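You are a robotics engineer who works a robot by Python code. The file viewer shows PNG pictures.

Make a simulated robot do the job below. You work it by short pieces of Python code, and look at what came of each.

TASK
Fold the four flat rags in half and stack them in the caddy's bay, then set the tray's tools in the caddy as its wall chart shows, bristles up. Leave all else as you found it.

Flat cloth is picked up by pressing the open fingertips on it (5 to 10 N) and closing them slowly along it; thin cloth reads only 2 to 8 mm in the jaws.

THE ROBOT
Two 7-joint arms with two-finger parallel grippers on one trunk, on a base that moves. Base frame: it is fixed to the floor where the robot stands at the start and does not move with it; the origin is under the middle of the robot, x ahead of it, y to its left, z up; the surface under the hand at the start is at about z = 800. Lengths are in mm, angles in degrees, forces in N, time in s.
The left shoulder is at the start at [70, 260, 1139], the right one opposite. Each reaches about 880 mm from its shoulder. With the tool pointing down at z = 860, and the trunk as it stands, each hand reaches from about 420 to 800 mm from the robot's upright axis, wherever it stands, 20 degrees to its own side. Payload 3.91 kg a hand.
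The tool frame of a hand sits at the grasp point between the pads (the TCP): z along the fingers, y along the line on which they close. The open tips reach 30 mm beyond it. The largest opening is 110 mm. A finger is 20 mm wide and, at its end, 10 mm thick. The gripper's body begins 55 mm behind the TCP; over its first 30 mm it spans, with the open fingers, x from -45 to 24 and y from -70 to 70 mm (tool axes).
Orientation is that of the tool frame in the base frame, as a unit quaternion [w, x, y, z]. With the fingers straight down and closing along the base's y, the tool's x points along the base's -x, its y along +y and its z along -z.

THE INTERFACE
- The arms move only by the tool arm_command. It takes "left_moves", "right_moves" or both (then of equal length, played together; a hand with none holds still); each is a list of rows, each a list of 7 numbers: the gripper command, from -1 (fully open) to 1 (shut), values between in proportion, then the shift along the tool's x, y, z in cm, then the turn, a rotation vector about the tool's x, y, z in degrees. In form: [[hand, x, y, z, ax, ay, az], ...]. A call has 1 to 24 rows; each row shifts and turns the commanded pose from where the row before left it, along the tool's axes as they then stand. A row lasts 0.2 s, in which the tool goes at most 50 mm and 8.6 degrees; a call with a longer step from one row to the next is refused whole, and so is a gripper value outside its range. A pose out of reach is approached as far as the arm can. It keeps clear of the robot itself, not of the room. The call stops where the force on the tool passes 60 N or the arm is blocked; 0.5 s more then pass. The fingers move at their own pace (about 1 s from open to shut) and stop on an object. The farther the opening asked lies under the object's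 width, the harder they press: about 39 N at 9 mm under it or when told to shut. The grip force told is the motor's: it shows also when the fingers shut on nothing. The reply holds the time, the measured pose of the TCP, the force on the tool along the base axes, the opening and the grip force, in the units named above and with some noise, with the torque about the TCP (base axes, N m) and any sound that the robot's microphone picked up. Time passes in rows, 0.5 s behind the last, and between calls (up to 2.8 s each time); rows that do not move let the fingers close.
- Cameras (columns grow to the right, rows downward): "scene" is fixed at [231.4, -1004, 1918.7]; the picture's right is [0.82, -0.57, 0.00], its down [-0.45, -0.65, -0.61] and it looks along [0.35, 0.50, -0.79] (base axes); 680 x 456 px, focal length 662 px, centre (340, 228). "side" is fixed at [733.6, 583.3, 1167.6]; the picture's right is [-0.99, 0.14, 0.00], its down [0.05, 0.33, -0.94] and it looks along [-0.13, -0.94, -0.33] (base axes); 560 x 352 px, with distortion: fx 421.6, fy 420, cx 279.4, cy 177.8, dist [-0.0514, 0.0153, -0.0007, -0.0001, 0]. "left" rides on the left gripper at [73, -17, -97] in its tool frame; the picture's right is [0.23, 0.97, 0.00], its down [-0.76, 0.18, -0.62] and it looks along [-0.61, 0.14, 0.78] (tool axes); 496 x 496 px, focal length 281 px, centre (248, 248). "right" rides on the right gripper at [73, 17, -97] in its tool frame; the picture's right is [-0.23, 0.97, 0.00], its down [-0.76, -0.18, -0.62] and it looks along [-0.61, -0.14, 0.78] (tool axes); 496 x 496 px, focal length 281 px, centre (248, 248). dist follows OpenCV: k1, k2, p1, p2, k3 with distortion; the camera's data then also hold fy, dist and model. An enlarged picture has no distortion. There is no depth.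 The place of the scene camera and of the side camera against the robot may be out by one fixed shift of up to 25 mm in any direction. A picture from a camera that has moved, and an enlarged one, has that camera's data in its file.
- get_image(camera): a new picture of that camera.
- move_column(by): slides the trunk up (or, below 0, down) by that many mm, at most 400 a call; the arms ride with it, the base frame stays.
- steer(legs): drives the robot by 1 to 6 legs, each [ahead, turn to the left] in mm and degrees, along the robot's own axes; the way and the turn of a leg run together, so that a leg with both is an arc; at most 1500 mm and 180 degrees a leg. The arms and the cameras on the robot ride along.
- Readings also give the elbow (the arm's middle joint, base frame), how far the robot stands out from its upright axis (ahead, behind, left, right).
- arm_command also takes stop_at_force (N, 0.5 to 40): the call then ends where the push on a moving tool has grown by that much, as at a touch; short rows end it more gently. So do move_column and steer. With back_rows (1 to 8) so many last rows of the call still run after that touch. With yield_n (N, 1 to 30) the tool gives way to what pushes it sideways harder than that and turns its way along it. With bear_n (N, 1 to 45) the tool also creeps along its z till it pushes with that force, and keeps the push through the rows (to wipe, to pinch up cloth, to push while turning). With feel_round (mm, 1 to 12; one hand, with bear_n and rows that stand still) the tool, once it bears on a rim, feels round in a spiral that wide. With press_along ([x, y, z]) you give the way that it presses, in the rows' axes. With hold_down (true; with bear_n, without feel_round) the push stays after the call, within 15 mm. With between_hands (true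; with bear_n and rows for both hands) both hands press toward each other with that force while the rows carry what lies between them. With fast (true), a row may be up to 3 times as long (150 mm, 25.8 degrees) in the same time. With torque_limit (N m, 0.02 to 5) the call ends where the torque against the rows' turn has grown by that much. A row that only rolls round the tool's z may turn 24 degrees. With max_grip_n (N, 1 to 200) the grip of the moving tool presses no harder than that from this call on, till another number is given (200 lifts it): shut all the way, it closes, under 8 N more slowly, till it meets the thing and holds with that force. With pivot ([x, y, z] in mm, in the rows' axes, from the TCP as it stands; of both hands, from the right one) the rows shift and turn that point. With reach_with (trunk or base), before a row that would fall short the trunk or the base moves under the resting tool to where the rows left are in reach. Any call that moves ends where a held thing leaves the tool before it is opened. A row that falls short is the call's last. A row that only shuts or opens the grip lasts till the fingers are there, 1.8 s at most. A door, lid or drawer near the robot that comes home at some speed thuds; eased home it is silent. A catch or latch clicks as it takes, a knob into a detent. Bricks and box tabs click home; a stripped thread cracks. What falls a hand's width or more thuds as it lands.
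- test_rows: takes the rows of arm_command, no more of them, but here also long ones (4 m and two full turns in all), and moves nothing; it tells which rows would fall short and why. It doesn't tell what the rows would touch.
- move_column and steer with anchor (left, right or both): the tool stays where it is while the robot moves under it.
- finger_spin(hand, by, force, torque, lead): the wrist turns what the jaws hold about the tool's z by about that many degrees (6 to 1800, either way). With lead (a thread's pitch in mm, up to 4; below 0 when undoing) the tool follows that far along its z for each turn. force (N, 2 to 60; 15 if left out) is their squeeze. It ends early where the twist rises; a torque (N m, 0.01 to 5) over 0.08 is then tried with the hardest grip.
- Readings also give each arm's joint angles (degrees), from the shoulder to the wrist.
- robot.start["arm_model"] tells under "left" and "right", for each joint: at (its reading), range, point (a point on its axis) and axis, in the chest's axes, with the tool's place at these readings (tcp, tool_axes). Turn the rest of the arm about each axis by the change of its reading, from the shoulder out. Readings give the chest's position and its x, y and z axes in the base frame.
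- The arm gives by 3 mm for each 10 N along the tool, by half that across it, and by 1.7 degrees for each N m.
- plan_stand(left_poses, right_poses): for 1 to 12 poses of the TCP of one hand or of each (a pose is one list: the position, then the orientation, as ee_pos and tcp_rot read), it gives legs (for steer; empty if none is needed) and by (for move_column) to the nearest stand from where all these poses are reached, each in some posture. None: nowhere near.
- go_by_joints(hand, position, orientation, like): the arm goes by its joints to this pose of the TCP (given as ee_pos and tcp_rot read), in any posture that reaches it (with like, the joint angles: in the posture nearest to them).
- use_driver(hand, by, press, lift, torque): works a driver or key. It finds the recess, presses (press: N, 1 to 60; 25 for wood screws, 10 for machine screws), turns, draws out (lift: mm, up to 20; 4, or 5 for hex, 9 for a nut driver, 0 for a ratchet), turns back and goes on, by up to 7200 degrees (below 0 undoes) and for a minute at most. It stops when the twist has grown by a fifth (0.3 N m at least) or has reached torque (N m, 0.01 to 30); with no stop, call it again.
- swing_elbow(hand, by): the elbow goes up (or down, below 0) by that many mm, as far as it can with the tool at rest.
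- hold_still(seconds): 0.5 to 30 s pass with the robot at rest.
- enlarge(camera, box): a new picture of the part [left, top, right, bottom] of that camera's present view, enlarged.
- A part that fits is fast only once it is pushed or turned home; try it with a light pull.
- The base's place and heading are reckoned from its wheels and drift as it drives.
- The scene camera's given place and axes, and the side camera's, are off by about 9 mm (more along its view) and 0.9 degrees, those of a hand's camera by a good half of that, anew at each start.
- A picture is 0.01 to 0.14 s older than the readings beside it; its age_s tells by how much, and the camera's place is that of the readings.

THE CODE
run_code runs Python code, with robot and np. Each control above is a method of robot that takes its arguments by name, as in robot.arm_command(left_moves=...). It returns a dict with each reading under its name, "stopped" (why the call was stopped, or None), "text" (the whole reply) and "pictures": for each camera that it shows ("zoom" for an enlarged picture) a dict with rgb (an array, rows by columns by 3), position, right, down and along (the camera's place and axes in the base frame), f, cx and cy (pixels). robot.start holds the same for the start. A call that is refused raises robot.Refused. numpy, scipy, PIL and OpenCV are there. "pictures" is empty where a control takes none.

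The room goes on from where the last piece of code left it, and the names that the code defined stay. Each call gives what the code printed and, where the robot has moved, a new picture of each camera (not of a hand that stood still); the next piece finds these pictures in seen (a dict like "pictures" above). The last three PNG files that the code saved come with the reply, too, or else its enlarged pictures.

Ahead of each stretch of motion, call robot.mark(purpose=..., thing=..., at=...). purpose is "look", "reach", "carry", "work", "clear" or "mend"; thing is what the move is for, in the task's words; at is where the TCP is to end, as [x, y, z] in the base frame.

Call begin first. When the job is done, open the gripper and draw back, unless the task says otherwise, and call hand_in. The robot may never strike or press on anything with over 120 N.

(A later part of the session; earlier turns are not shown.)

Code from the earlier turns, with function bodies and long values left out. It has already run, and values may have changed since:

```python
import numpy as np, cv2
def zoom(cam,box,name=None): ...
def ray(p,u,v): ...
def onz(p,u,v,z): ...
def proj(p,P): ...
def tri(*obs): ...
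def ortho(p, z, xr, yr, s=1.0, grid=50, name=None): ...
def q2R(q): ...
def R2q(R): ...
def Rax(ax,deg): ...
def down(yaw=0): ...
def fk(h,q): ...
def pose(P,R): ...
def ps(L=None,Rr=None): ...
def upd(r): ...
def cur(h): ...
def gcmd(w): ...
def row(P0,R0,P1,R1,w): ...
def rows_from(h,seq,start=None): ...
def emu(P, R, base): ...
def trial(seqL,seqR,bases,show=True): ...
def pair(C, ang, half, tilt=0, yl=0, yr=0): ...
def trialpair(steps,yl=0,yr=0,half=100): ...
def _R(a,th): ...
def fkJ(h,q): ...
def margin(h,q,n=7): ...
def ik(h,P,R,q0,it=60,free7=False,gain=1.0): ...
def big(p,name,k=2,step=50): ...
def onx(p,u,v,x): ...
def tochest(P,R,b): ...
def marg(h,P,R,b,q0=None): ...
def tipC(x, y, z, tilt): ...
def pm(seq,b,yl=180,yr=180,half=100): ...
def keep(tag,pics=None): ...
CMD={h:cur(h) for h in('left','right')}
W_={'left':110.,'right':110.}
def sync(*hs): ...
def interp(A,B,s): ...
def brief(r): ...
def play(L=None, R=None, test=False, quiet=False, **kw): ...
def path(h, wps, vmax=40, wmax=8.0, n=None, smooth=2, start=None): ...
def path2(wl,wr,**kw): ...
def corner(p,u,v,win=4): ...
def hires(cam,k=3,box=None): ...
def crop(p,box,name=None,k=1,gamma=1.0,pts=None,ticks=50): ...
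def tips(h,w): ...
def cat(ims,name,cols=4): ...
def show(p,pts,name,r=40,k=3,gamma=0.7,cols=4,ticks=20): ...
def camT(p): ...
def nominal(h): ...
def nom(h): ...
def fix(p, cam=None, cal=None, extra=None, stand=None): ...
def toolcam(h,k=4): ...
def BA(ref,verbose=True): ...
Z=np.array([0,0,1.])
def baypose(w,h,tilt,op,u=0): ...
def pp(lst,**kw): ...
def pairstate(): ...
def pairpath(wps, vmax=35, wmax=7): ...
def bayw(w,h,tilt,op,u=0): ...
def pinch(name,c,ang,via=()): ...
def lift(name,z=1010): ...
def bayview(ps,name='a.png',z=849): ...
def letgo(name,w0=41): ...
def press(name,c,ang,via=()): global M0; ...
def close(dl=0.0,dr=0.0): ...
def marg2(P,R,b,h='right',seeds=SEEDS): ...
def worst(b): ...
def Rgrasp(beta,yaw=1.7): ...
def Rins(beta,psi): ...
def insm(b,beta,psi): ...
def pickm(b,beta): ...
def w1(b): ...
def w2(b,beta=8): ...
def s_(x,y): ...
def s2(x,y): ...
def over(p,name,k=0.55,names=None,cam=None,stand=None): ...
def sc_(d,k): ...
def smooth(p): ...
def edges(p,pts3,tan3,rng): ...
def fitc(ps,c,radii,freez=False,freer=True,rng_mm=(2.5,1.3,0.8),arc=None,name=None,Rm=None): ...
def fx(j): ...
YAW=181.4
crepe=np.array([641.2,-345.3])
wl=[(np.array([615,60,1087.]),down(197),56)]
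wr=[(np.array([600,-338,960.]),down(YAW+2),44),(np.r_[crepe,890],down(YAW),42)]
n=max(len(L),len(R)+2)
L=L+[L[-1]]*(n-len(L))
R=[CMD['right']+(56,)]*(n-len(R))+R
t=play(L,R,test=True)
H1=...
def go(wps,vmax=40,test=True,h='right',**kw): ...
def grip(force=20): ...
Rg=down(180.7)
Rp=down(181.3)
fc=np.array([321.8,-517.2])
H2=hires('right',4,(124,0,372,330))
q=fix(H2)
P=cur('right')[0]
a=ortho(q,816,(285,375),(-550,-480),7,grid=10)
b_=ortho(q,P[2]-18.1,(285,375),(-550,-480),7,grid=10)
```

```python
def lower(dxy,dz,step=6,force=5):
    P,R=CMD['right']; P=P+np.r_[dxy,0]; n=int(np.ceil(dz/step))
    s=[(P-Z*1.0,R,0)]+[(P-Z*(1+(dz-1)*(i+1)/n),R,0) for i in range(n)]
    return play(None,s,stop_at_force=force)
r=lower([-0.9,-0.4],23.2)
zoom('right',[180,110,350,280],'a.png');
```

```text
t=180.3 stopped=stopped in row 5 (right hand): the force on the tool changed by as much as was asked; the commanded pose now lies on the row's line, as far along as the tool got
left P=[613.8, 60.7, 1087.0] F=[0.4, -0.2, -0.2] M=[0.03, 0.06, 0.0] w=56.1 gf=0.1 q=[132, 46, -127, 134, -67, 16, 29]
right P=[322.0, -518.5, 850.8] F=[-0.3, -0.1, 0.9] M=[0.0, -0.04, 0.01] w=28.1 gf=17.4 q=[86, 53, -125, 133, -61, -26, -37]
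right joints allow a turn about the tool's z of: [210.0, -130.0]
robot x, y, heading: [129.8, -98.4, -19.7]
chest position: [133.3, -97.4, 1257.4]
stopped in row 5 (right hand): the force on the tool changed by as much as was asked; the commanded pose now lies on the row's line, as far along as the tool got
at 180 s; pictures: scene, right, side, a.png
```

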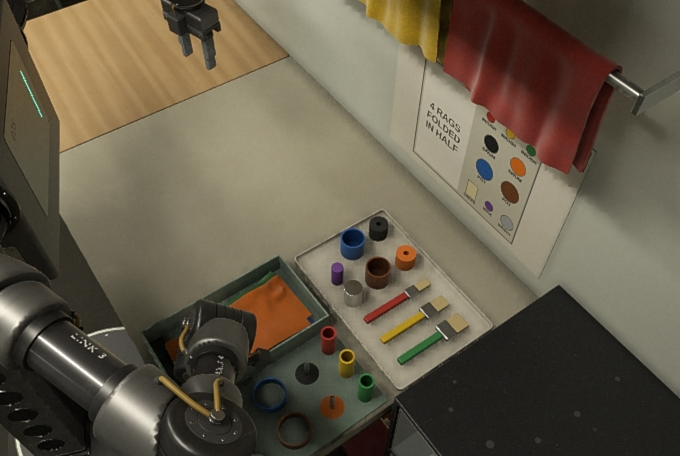

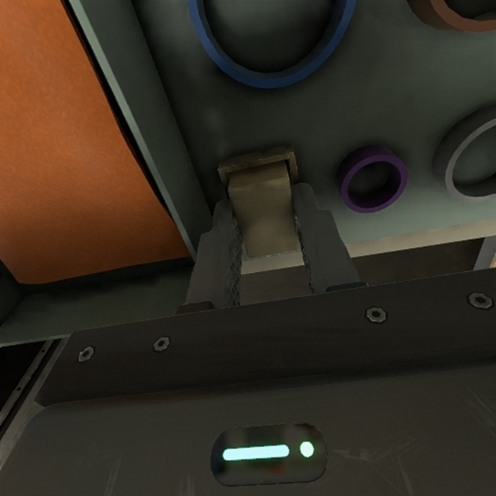

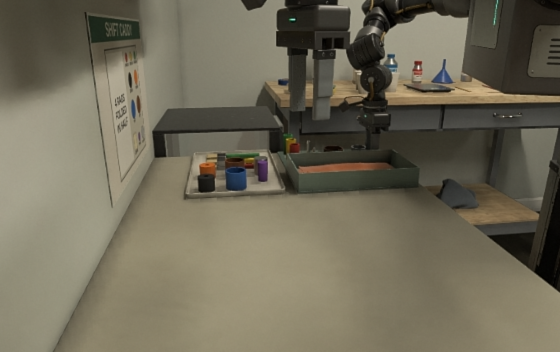

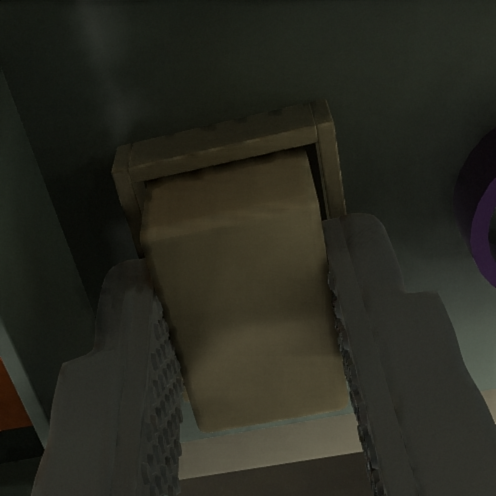

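```python
Hn=hires('right',4,(248,0,496,248)); IM=[]
print(fitc(fix(Hn),[323.5,-574.4,819],[16.5,13.3],freer=True,name=IM))
def release(name,w):
    P,R=CMD['right']; robot.mark(purpose='clear',thing=name,at=[float(P[0]),float(P[1]),float(P[2]+50)])
    return play(None,[(P,R,w)],quiet=True)
def fetch(name,xy,ztcp,op,width,zsafe=912,force=20,Rg=None):
    Rg=down(181) if Rg is None else Rg
    P,R=CMD['right']; w=W_['right']; xy=np.array(xy,float); d=xy-P[:2]; d/=np.linalg.norm(d)
    wps=[(np.r_[P[:2],zsafe-12],R,w),(np.r_[P[:2]+d*25,zsafe+6],R,w),(np.r_[xy-d*25,zsafe+6],Rg,op),(np.r_[xy,zsafe-12],Rg,op),(np.r_[xy,ztcp],Rg,op)]
    s=path('right',wps,vmax=38); s=s[:-1]+[(s[-1][0]+Z*6,Rg,op),s[-1]] if s[-2][0][2]-ztcp>14 else s
    t=play(None,s,test=True)
    if 'every row' not in t['text']: raise RuntimeError('reach')
    robot.mark(purpose='reach',thing=name,at=[float(xy[0]),float(xy[1]),ztcp])
    r=play(None,s,quiet=True)
    if r['stopped']: brief(r); raise RuntimeError('stopped')
    r=grip(force)
    if abs(r['right_grip_width']-width)>4: raise RuntimeError('width')
    return cur('right')[0]
def carry(name,xy,zhover,zsafe,via=(),Rp=None):
    P,R=CMD['right']; Rp=R if Rp is None else Rp; xy=np.array(xy,float); v=[np.array(x,float) for x in via]
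    d0=(v[0] if v else xy)-P[:2]; d0/=np.linalg.norm(d0); d1=xy-(v[-1] if v else P[:2]); d1/=np.linalg.norm(d1)
    wps=[(np.r_[P[:2],zsafe-14],R,0),(np.r_[P[:2]+d0*22,zsafe+4],R,0)]+[(np.r_[x,zsafe+4],R,0) for x in v]+[(np.r_[xy-d1*22,zsafe+4],Rp,0),(np.r_[xy,max(zsafe-14,zhover+6)],Rp,0),(np.r_[xy,zhover],Rp,0)]
    robot.mark(purpose='carry',thing=name,at=[float(xy[0]),float(xy[1]),zhover-23])
    return go(wps,vmax=36)
release('crepe',35)
Pg=fetch('wax',(642,-397.7),858,35,24)
r=carry('wax',(323.3,-574.6),883,925)
def check(top,robj,ring,rr,name='a.png',arc=(-75,75),objarc=None):
    global Hn
    Hn=hires('right',4,(124,0,372,330)); q=fix(Hn); P,R=cur('right'); IM=[]
    o=fitc(q,[P[0],P[1],P[2]-top],robj,freer=False,name=IM,arc=objarc,rng_mm=(2,1.2,0.7))
    h=fitc(q,ring,rr,freer=False,name=IM,arc=arc,rng_mm=(1.5,1.1,0.7))
    print('object',np.round(o[0],2),o[2],'holder',np.round(h[0],2),h[2],'shift',np.round(h[0]-o[0],2)[:2],'tcp',P,'tilt',np.round(np.degrees(R[:2,2]),2))
    IM.append(crop(Hn,(700,400,1400,1100),None,0.43,0.55,ticks=0)); cat(IM,name); return (h[0]-o[0])[:2]
d=check(Pg[2]-852.8,[11.8],[323.3,-574.6,819],[16.5,13.4])
```

```text
(array([ 322.53677802, -575.11650814,  819.        ]), array([16.38080553, 13.27736588]), np.float64(0.99))
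TEST 14 every row is in reach
t=185.7 stopped=None
left P=[614.0, 60.8, 1087.0] F=[0.8, -0.1, 0.3] M=[0.0, 0.12, -0.01] w=56.1 gf=0.1 q=[132, 46, -127, 134, -67, 17, 29]
right P=[641.5, -395.6, 858.4] F=[-0.3, -0.3, 0.3] M=[0.03, -0.03, 0.0] w=23.1 gf=18.7 q=[88, 7, -118, 71, -62, 7, -44]
left_mean force: [0.54, -0.01, 0.01]
right_mean force: [-0.25, -0.23, 0.36]
right joints allow a turn about the tool's z of: [230.0, -140.0]
robot x, y, heading: [129.8, -98.4, -19.7]
chest position: [133.5, -97.4, 1254.1]
TEST 14 every row is in reach
t=189.0 stopped=None
left P=[613.9, 60.8, 1087.0] F=[0.2, -0.2, -0.1] M=[0.02, 0.04, -0.01] w=56.1 gf=0.1 q=[132, 46, -127, 134, -67, 16, 29]
right P=[323.3, -575.1, 883.1] F=[0.3, 0.0, -0.4] M=[0.0, 0.06, 0.0] w=22.9 gf=19.0 q=[94, 62, -124, 130, -64, -18, -48]
right joints allow a turn about the tool's z of: [220.0, -120.0]
robot x, y, heading: [129.8, -98.4, -19.7]
chest position: [133.4, -97.4, 1258.0]
object [ 324.19 -574.82  877.5 ] 0.88 holder [ 322.09 -575.41  819.  ] 0.96 shift [-2.11 -0.59] tcp [ 323.3 -575.1  883.1] tilt [0.11 0.  ]
at 189 s; pictures: scene, right, side, a.png
```

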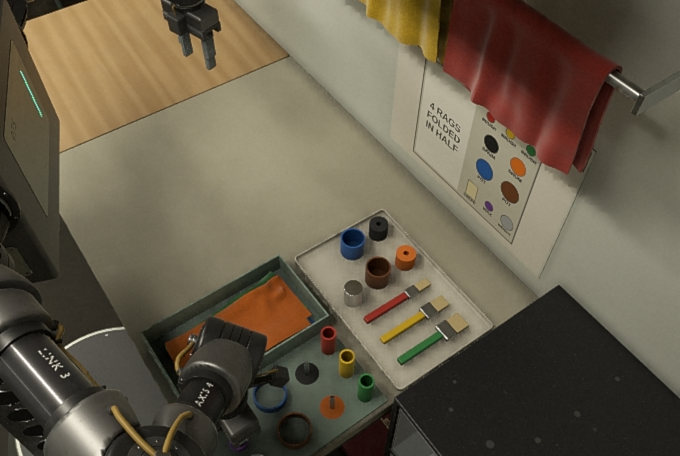

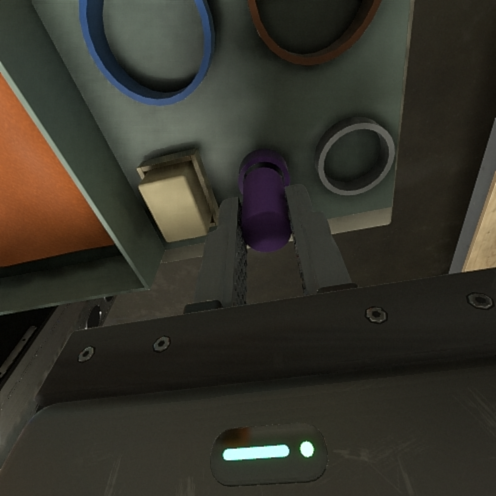

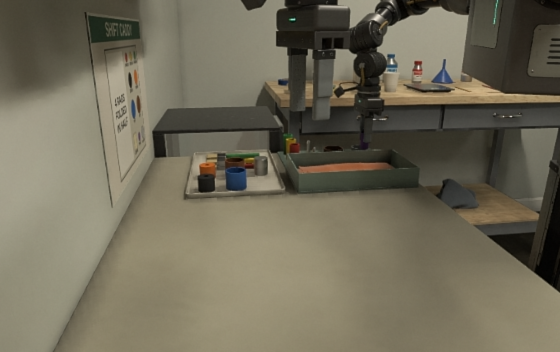

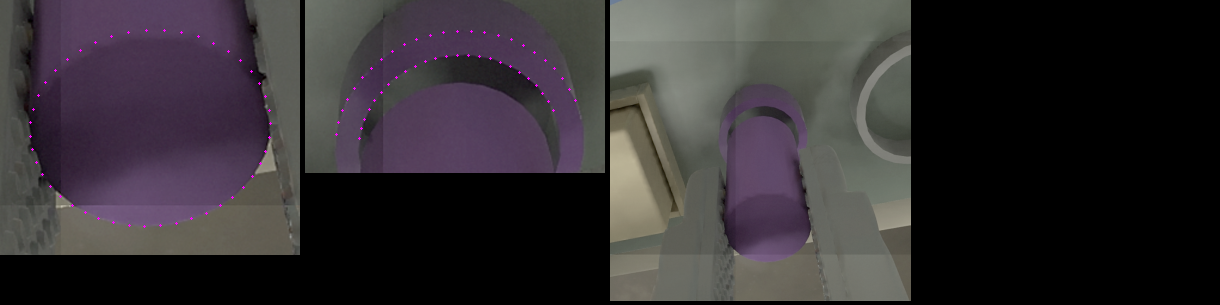

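```python
def bottom(zb,r,guess):
    IM=[]; o=fitc(fix(Hn),[guess[0],guess[1],zb],[r],freer=False,arc=(-65,65),name=IM,rng_mm=(1.6,1.1,0.7)); print('bottom',np.round(o[0],2),o[2]); return o[0],IM
o,IM=bottom(827.5,11.8,(324.2,-574.8)); cat(IM,'b.png')
d=np.array([322.09,-575.41])-(0.65*o[:2]+0.35*np.array([324.19,-574.82])); print(d)
if np.linalg.norm(o[:2]-[324.19,-574.82])<1.3:
    r=lower(d,24.5)
    zoom('right',[180,110,350,280],'a.png')
```

```text
bottom [ 323.72 -574.94  827.5 ] 0.96
[-1.79774819 -0.51369129]
t=191.1 stopped=stopped in row 6 (right hand): the force on the tool changed by as much as was asked; the commanded pose now lies on the row's line, as far along as the tool got
left P=[613.9, 60.7, 1087.0] F=[0.7, 0.2, 0.0] M=[-0.03, 0.1, -0.01] w=56.1 gf=0.1 q=[132, 46, -127, 134, -67, 16, 29]
right P=[321.6, -575.3, 859.4] F=[-0.1, -0.1, 0.9] M=[0.02, 0.02, 0.01] w=22.9 gf=17.9 q=[87, 62, -121, 127, -63, -21, -51]
right joints allow a turn about the tool's z of: [220.0, -120.0]
robot x, y, heading: [129.8, -98.4, -19.7]
chest position: [133.3, -97.4, 1257.4]
stopped in row 6 (right hand): the force on the tool changed by as much as was asked; the commanded pose now lies on the row's line, as far along as the tool got
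at 191 s; pictures: scene, right, side, b.png, a.png
```

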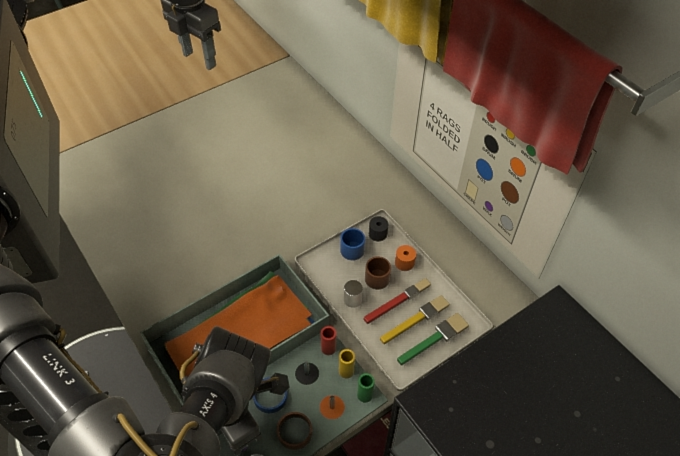

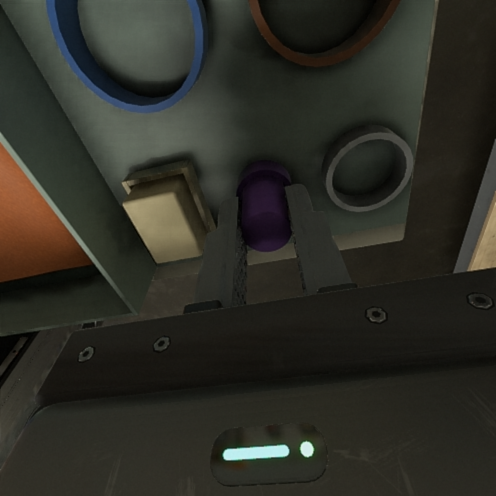

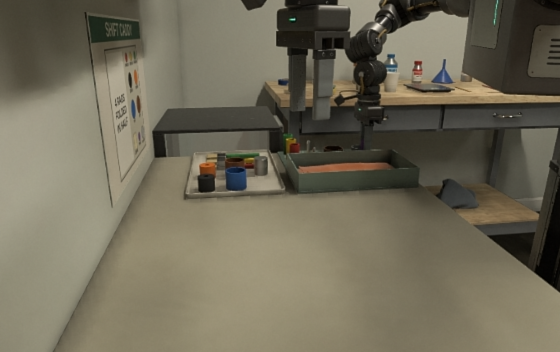

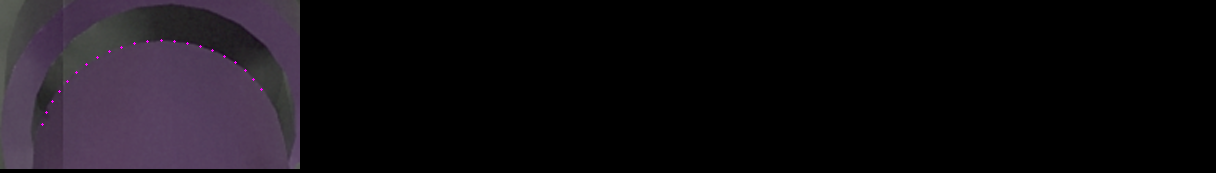

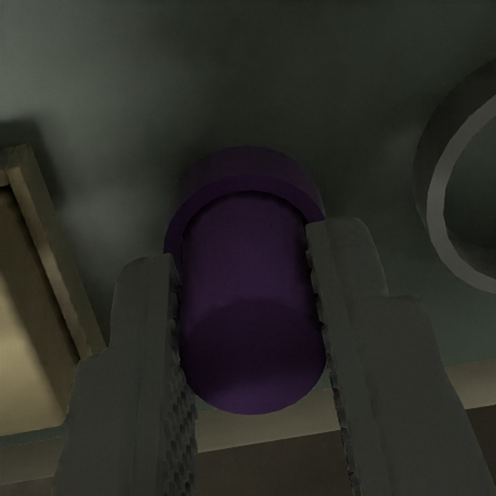

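```python
Hn=hires('right',4,(248,0,496,248)); g=fitc(fix(Hn),[324,-632.2,819],[22.5,19.3],freer=True); print(g)
release('wax',30)
Pg=fetch('weight',(643,-451.3),854,48,36,zsafe=914,force=30)
r=carry('weight',g[0][:2]+[-0.4,0],879,930)
d=check(Pg[2]-848,[17.4],g[0],g[1])
o,IM=bottom(cur('right')[0][2]-(Pg[2]-803)+0.4,17.8,cur('right')[0]); cat(IM,'b.png')
```

```text
(array([ 323.98351061, -632.45010288,  819.        ]), array([22.36995125, 19.25000909]), np.float64(0.99))
TEST 14 every row is in reach
t=196.2 stopped=None
left P=[613.9, 60.8, 1087.0] F=[0.6, -0.1, -0.1] M=[0.01, 0.08, -0.01] w=56.1 gf=0.1 q=[132, 46, -127, 134, -67, 16, 29]
right P=[643.2, -450.7, 853.3] F=[-0.7, -0.3, 0.7] M=[0.02, -0.04, 0.0] w=35.5 gf=26.4 q=[86, 12, -115, 67, -65, 6, -54]
left_mean force: [0.57, -0.07, -0.12]
right_mean force: [-0.41, -0.17, 0.4]
right joints allow a turn about the tool's z of: [240.0, -130.0]
robot x, y, heading: [129.8, -98.4, -19.7]
chest position: [133.4, -97.3, 1256.4]
TEST 15 every row is in reach
t=199.7 stopped=None
left P=[613.9, 60.4, 1087.2] F=[0.6, 0.0, -0.1] M=[-0.01, 0.09, -0.01] w=56.1 gf=0.0 q=[132, 46, -127, 134, -67, 16, 29]
right P=[322.7, -633.1, 878.3] F=[-0.3, -0.1, -3.4] M=[0.01, -0.03, 0.01] w=35.5 gf=26.6 q=[93, 69, -121, 121, -64, -14, -62]
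right joints allow a turn about the tool's z of: [230.0, -110.0]
robot x, y, heading: [129.8, -98.4, -19.7]
chest position: [133.4, -97.8, 1257.1]
object [ 322.27 -633.07  873.  ] 0.78 holder [ 323.54 -632.69  819.  ] 0.97 shift [1.27 0.38] tcp [ 322.7 -633.1  878.3] tilt [0. 0.]
bottom [ 321.83 -633.    828.4 ] 1.0
at 200 s; pictures: scene, right, side, a.png, b.png
```

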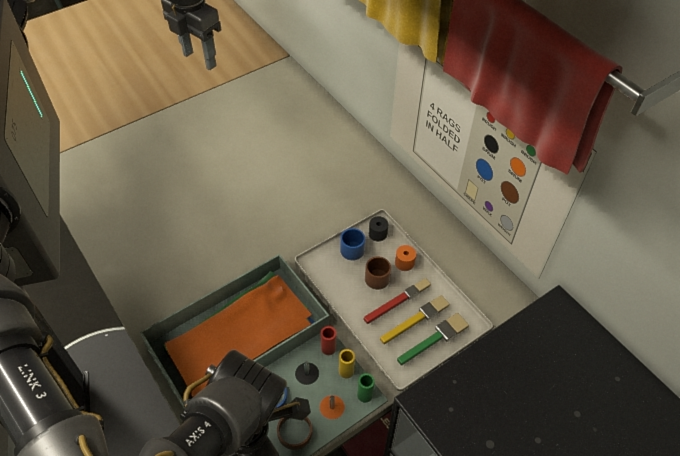

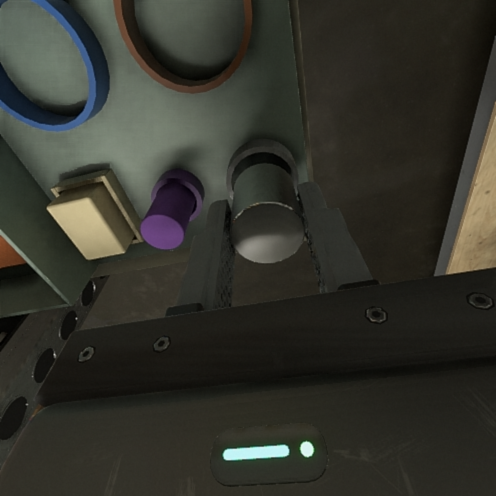

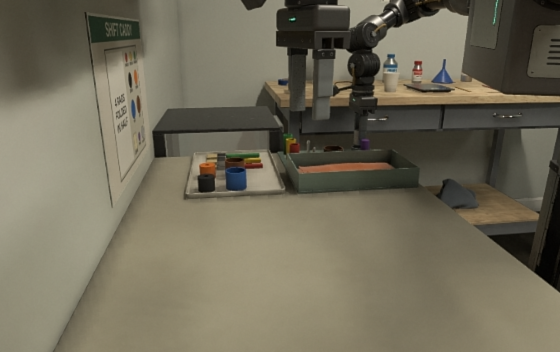

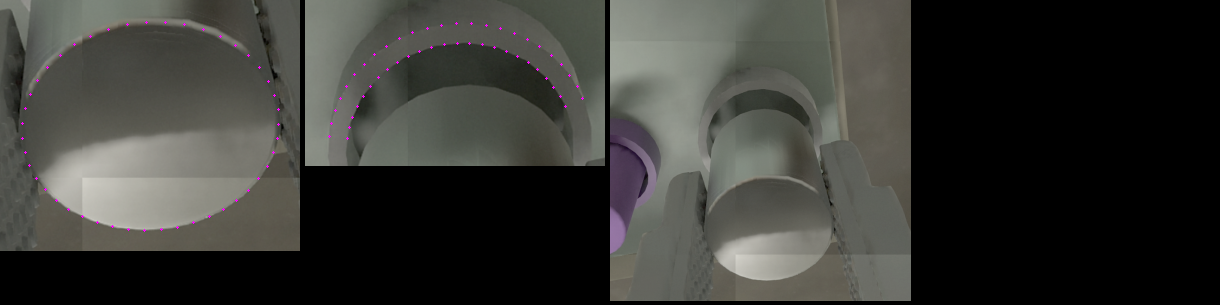

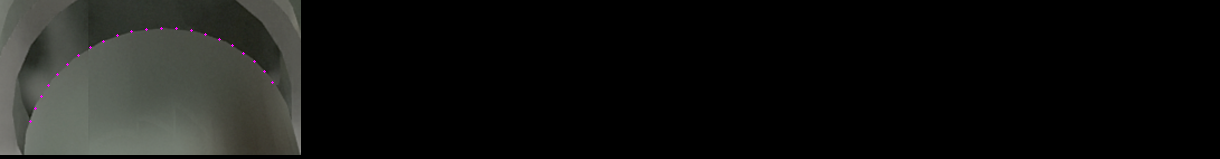

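```python
Ha=hires('right',4,(0,0,372,124)); IM=[]
bR=fitc(fix(Ha),[407.5,-535.5,819.3],[29.5,26.4],freer=True,name=IM); nR=fitc(fix(Ha),[410,-614,819.3],[29.5,26.4],freer=True,name=IM); print(bR,nR); cat(IM,'b.png')
r=lower([1.4,0.35],25.5,force=5)
zoom('right',[180,110,350,280],'a.png');
```

```text
(array([ 406.77948421, -533.243898  ,  819.3       ]), array([30.18017417, 26.98887114]), np.float64(0.9)) (array([ 409.47720101, -614.75989272,  819.3       ]), array([28.97108842, 25.73782511]), np.float64(0.66))
t=201.8 stopped=stopped in row 6 (right hand): the force on the tool changed by as much as was asked; the commanded pose now lies on the row's line, as far along as the tool got
left P=[613.8, 60.6, 1087.1] F=[0.3, 0.1, -0.1] M=[-0.02, 0.04, 0.0] w=56.1 gf=0.0 q=[132, 46, -127, 134, -67, 16, 29]
right P=[324.3, -632.6, 855.2] F=[-0.3, 0.3, -2.0] M=[0.03, 0.0, 0.0] w=35.5 gf=26.1 q=[89, 68, -122, 118, -61, -15, -64]
right joints allow a turn about the tool's z of: [230.0, -110.0]
robot x, y, heading: [129.8, -98.4, -19.7]
chest position: [133.3, -97.6, 1257.1]
stopped in row 6 (right hand): the force on the tool changed by as much as was asked; the commanded pose now lies on the row's line, as far along as the tool got
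at 202 s; pictures: scene, right, side, b.png, a.png
```

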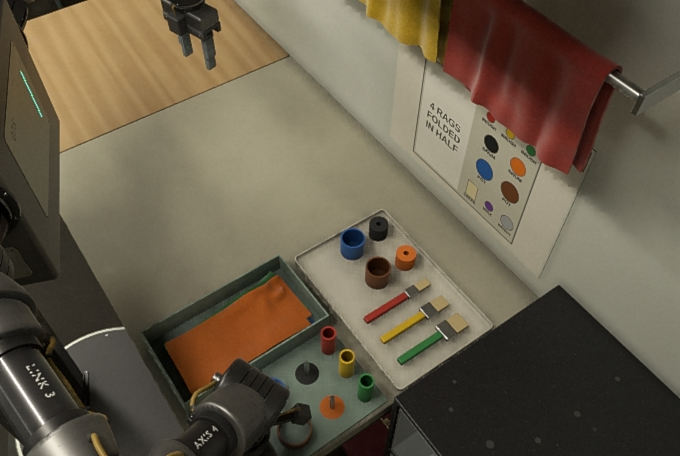

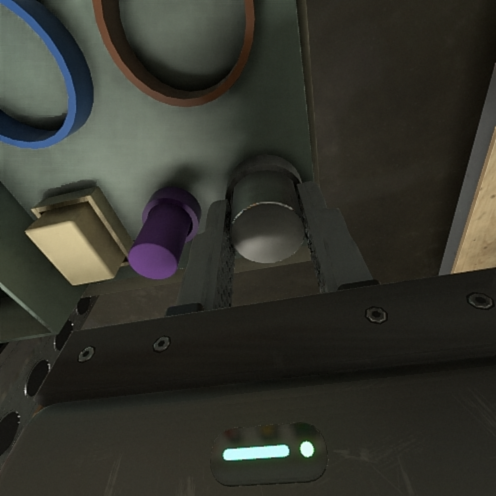

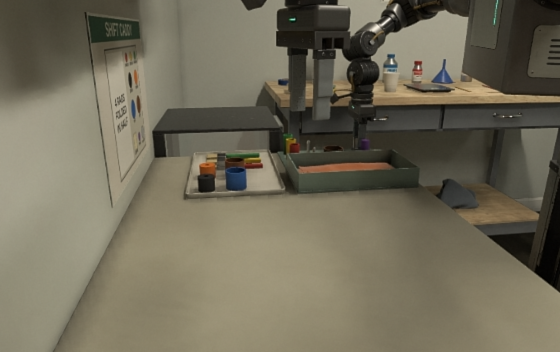

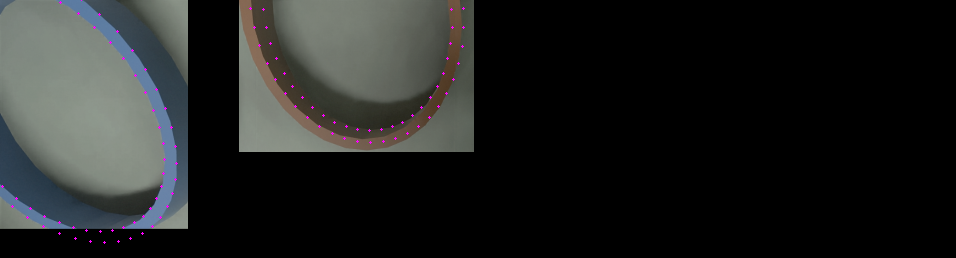

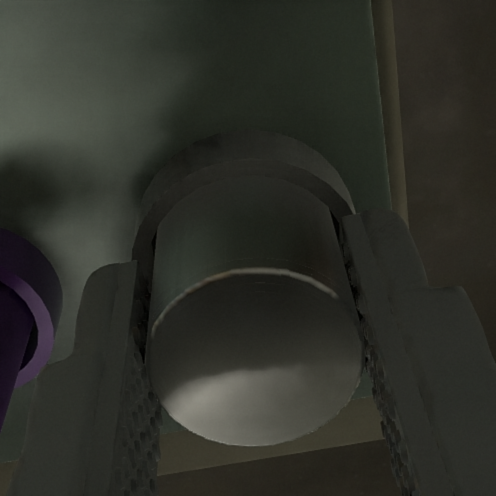

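```python
IM=[]; smooth(Ha); smooth(H2)
for nm,c,views in(('blue',[408.5,-534],[fx(3),fx(5),fx(6),fix(H2)]),('brown',[410.5,-612],[fx(3),fx(5),fix(Ha)])):
    best=None
    for z in(819,821,823,825,827):
        o=fitc(views,c+[z],[29.5,26.4],freez=True,freer=False,rng_mm=(1.4,1.2,0.9))
        if best is None or o[2]>best[2]: best=o
    o=fitc(views,best[0],[29.5,26.4],freez=True,rng_mm=(1.0,0.8,0.6),name=IM); print(nm,np.round(o[0],1),np.round(o[1],2),o[2])
cat(IM,'a.png',4)
```

```text
blue [ 407.9 -534.6  822.6] [29.63 26.4 ] 0.95
brown [ 410.1 -612.4  822.5] [29.57 26.42] 0.92
at 202 s; pictures: a.png
```

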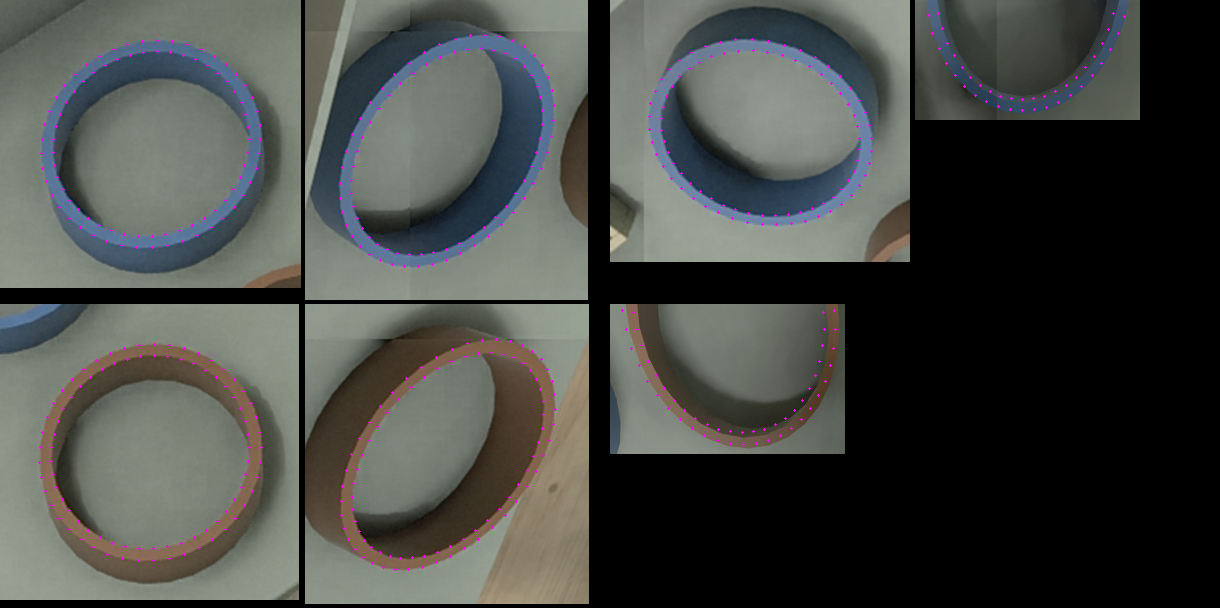

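```python
smooth(H1); print(fitc(fix(H1),[709,-354,848],[24.8,21.7],freer=False))
release('weight',42)
Pg=fetch('blue pot',(709.3,-354.2),856,62,50,zsafe=914,force=20)
r=carry('blue pot',(407.3,-534.8),885,925)
d=check(Pg[2]-848,[24.8,21.7],[407.4,-534.8,822.5],[29.6,26.4],arc=(-60,60))
o,IM=bottom(cur('right')[0][2]-(Pg[2]-803),24.8,cur('right')[0]); cat(IM,'b.png')
```

```text
(array([ 709.1544929 , -353.74679828,  848.        ]), array([24.8, 21.7]), np.float64(0.92))
TEST 18 every row is in reach
t=207.5 stopped=None
left P=[614.0, 61.0, 1087.0] F=[0.7, -0.2, 0.2] M=[0.02, 0.09, -0.01] w=56.1 gf=0.0 q=[131, 46, -127, 134, -67, 16, 29]
right P=[710.5, -353.9, 855.3] F=[-0.1, -0.6, 0.6] M=[0.04, 0.0, 0.01] w=49.1 gf=17.5 q=[83, -12, -123, 34, -66, 21, -58]
left_mean force: [0.64, -0.03, 0.11]
right_mean force: [-0.22, -0.47, 0.16]
right joints allow a turn about the tool's z of: [250.0, -140.0]
robot x, y, heading: [129.8, -98.4, -19.7]
chest position: [133.5, -97.1, 1259.0]
TEST 14 every row is in reach
t=210.8 stopped=None
left P=[613.9, 60.9, 1087.1] F=[0.5, 0.0, 0.2] M=[-0.01, 0.07, -0.01] w=56.1 gf=0.1 q=[132, 46, -127, 134, -67, 16, 29]
right P=[407.9, -534.9, 885.5] F=[-0.1, -0.2, 0.0] M=[0.03, 0.01, 0.01] w=49.1 gf=17.9 q=[92, 48, -118, 122, -67, -12, -40]
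right joints allow a turn about the tool's z of: [210.0, -130.0]
robot x, y, heading: [129.8, -98.4, -19.7]
chest position: [133.4, -97.2, 1255.0]
object [ 407.16 -534.74  878.2 ] 0.96 holder [ 407.25 -534.97  822.5 ] 0.98 shift [ 0.09 -0.23] tcp [ 407.9 -534.9  885.5] tilt [-0.23 -0.  ]
bottom [ 406.63 -534.78  833.2 ] 1.0
at 211 s; pictures: scene, right, side, a.png, b.png
```

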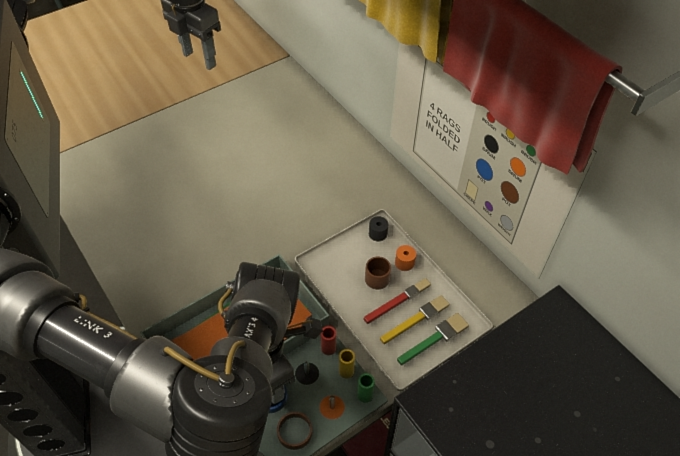

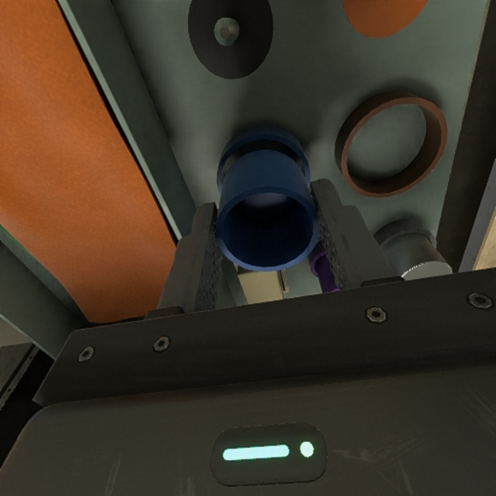

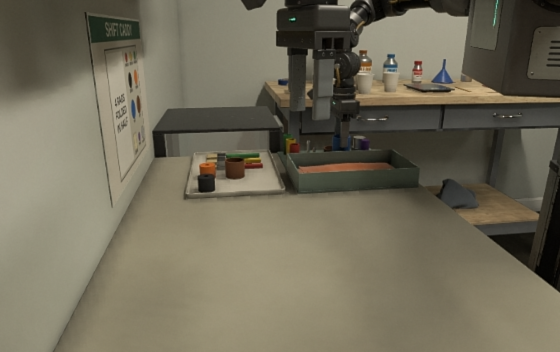

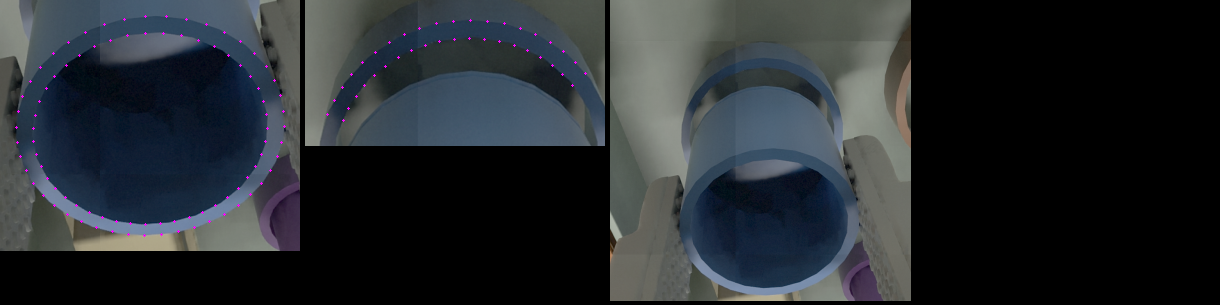

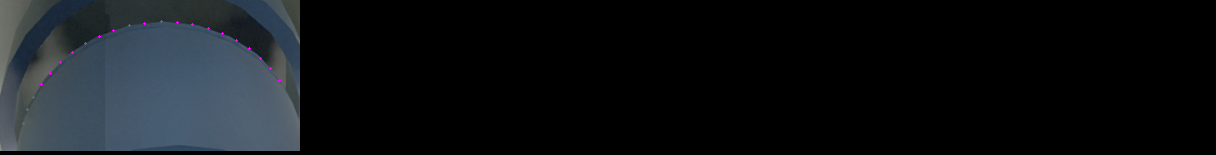

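```python
Ha=hires('right',4,(124,0,496,248)); nR=fitc(fix(Ha),[409.7,-612.6,822.5],[29.6,26.4],freer=False); print(nR); Hpeg=Ha
r=lower([0.3,-0.2],30.5)
if cur('right')[0][2]<Pg[2]+3:
    zz=zoom('right',[180,110,350,280],'c.png')
    release('blue pot',56)
    Pg=fetch('brown pot',(710,-438.9),856,62,50,zsafe=914,force=20)
    r=carry('brown pot',nR[0][:2]+[0.2,0],884,932)
    d=check(Pg[2]-848,[24.8,21.7],nR[0],[29.6,26.4],arc=(-60,60))
    o,IM=bottom(cur('right')[0][2]-(Pg[2]-803),24.8,cur('right')[0]); cat(IM,'b.png')
```

```text
(array([ 409.4128999, -612.9170298,  822.5      ]), array([29.6, 26.4]), np.float64(0.98))
t=213.0 stopped=stopped in row 7 (right hand): the force on the tool changed by as much as was asked; the commanded pose now lies on the row's line, as far along as the tool got
left P=[613.8, 60.8, 1087.0] F=[0.3, -0.3, 0.0] M=[0.02, 0.05, 0.0] w=56.1 gf=0.1 q=[132, 46, -127, 134, -67, 16, 29]
right P=[408.6, -534.6, 857.0] F=[0.1, -0.4, 0.8] M=[0.01, 0.02, 0.01] w=49.1 gf=17.4 q=[88, 47, -118, 118, -64, -15, -42]
right joints allow a turn about the tool's z of: [210.0, -130.0]
robot x, y, heading: [129.8, -98.4, -19.7]
chest position: [133.3, -97.3, 1255.0]
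stopped in row 7 (right hand): the force on the tool changed by as much as was asked; the commanded pose now lies on the row's line, as far along as the tool got
TEST 14 every row is in reach
t=218.3 stopped=None
left P=[614.0, 60.9, 1087.0] F=[0.3, 0.2, 0.1] M=[-0.04, 0.05, -0.01] w=56.1 gf=0.1 q=[131, 46, -127, 134, -67, 16, 29]
right P=[709.8, -439.2, 857.1] F=[-0.3, -0.3, 0.5] M=[0.05, -0.04, 0.0] w=49.1 gf=17.7 q=[84, -4, -124, 34, -64, 22, -65]
left_mean force: [0.47, -0.06, 0.04]
right_mean force: [-0.35, -0.4, 0.36]
right joints allow a turn about the tool's z of: [260.0, -130.0]
robot x, y, heading: [129.8, -98.4, -19.7]
chest position: [133.5, -97.2, 1258.5]
TEST 14 every row is in reach
t=221.5 stopped=None
left P=[614.2, 60.6, 1086.9] F=[0.7, -0.4, -0.2] M=[0.04, 0.1, -0.01] w=56.1 gf=0.0 q=[132, 46, -127, 134, -67, 16, 29]
right P=[408.9, -613.2, 883.9] F=[0.0, -0.1, -0.3] M=[0.02, 0.0, 0.01] w=49.1 gf=17.5 q=[93, 56, -118, 112, -65, -8, -56]
right joints allow a turn about the tool's z of: [230.0, -120.0]
robot x, y, heading: [129.8, -98.4, -19.7]
chest position: [133.8, -97.6, 1255.0]
object [ 409.69 -613.26  874.8 ] 0.94 holder [ 409.37 -613.31  822.5 ] 0.99 shift [-0.31 -0.06] tcp [ 408.9 -613.2  883.9] tilt [ 0.12 -0.34]
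bottom [ 409.16 -613.32  829.8 ] 0.98
at 222 s; pictures: scene, right, side, c.png, a.png, b.png
```

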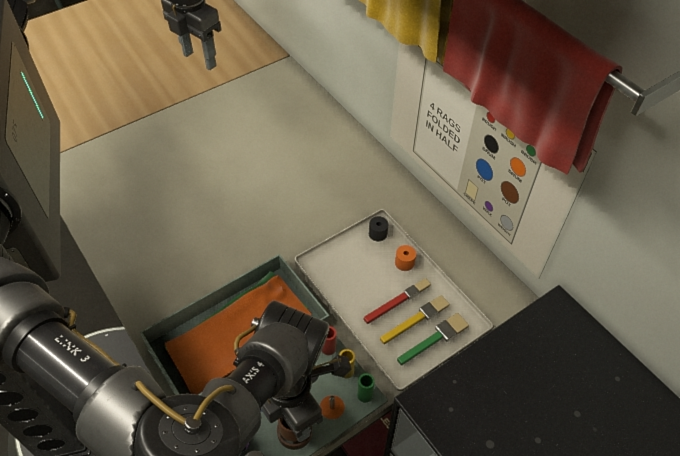

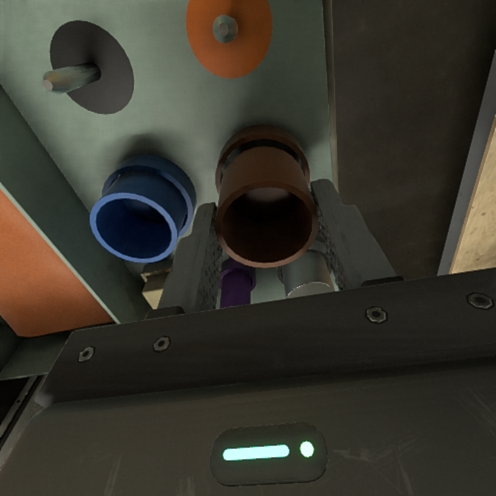

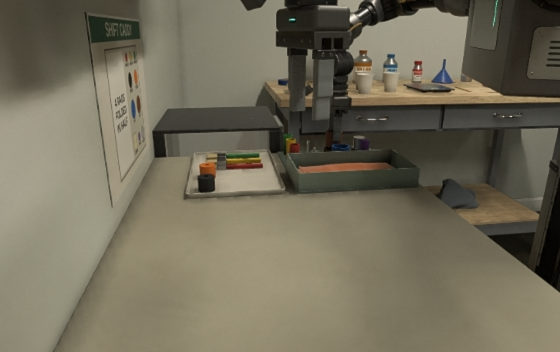

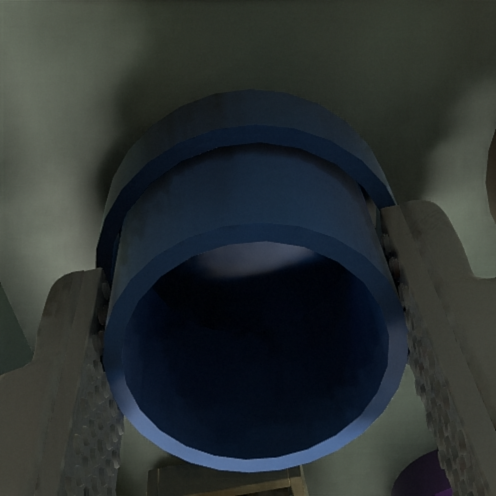

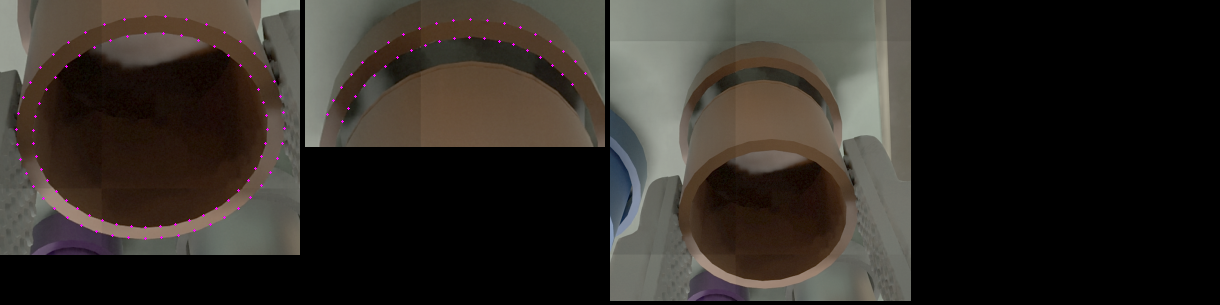

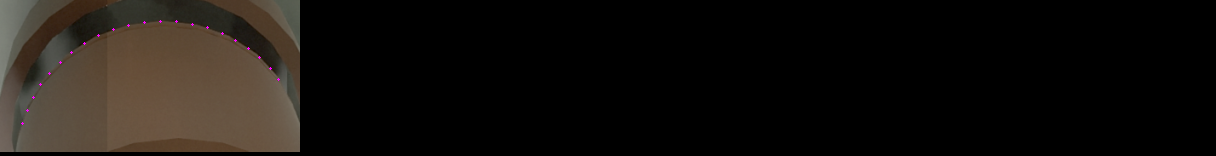

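```python
Hpeg2=hires('right',4,(0,0,372,124)); IM=[]
for p,c in((Hpeg2,[486,-532.6]),(Hpeg2,[488,-610.5]),(Hpeg,[486,-532.6])):
    smooth(p); print(fitc(fix(p),c+[804.5],[21.5],freer=True,name=IM,rng_mm=(2,1.5,1,.7)))
IM.append(crop(Hpeg2,(100,200,460,420),None,0.83,0.6,[proj(fix(Hpeg2),[485.5,-532.8,849])],ticks=0)); IM.append(crop(Hpeg2,(820,40,980,200),None,1.8,0.6,[proj(fix(Hpeg2),[487.6,-610.8,849])],ticks=0))
cat(IM,'a.png',5)
r=lower([-0.1,0],27.2)
if cur('right')[0][2]<Pg[2]+3:
    zoom('right',[180,110,350,280],'b.png')
    release('brown pot',56)
    P,R=CMD['right']; go([(np.r_[P[:2],935],R,52)],vmax=35,test=False)
    robot.mark(purpose='reach',thing='black drum',at=[597,-452,935])
    r=upd(robot.steer(legs=[[0,25]])); brief(r); sync()
    keep('standT2'); H3=hires('right',4,(0,0,496,330))
    over(H3,'c.png')
```

```text
(array([ 485.08441989, -533.30243372,  804.5       ]), array([21.88915987]), np.float64(1.0))
(array([ 487.26777594, -611.15737749,  804.5       ]), array([21.89749371]), np.float64(1.0))
(array([ 485.15565371, -532.81629959,  804.5       ]), array([21.89586276]), np.float64(1.0))
t=223.6 stopped=stopped in row 6 (right hand): the force on the tool changed by as much as was asked; the commanded pose now lies on the row's line, as far along as the tool got
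left P=[613.8, 60.8, 1087.0] F=[0.4, 0.4, 0.0] M=[-0.06, 0.07, -0.01] w=56.1 gf=0.0 q=[132, 46, -127, 134, -67, 16, 29]
right P=[408.6, -613.4, 858.8] F=[-0.5, 0.1, 0.4] M=[0.01, -0.02, 0.01] w=49.1 gf=17.8 q=[89, 55, -118, 110, -62, -10, -58]
right joints allow a turn about the tool's z of: [230.0, -110.0]
robot x, y, heading: [129.8, -98.4, -19.7]
chest position: [133.3, -97.4, 1255.0]
stopped in row 6 (right hand): the force on the tool changed by as much as was asked; the commanded pose now lies on the row's line, as far along as the tool got
t=225.3 stopped=None
left P=[613.7, 60.9, 1087.1] F=[0.3, 0.2, -0.1] M=[-0.03, 0.05, -0.02] w=56.1 gf=0.1 q=[132, 46, -127, 134, -67, 16, 29]
right P=[408.3, -613.7, 935.0] F=[-0.3, -0.3, 0.1] M=[0.04, -0.03, 0.0] w=53.1 gf=0.1 q=[98, 58, -115, 116, -72, -4, -54]
right joints allow a turn about the tool's z of: [220.0, -120.0]
robot x, y, heading: [129.8, -98.4, -19.7]
chest position: [133.2, -97.3, 1255.0]
t=227.7 stopped=None
left P=[508.6, 241.4, 1087.2] F=[0.4, 0.3, 0.2] M=[-0.05, 0.06, -0.01] w=56.1 gf=0.1 q=[132, 46, -127, 134, -67, 16, 29]
right P=[595.0, -457.7, 934.9] F=[0.3, -0.2, 0.0] M=[0.02, 0.05, 0.01] w=53.1 gf=0.1 q=[98, 58, -114, 116, -72, -4, -54]
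robot x, y, heading: [131.7, -97.8, 4.1]
chest position: [133.6, -98.0, 1255.0]
at 228 s; pictures: scene, right, left, side, a.png, b.png, c.png
```

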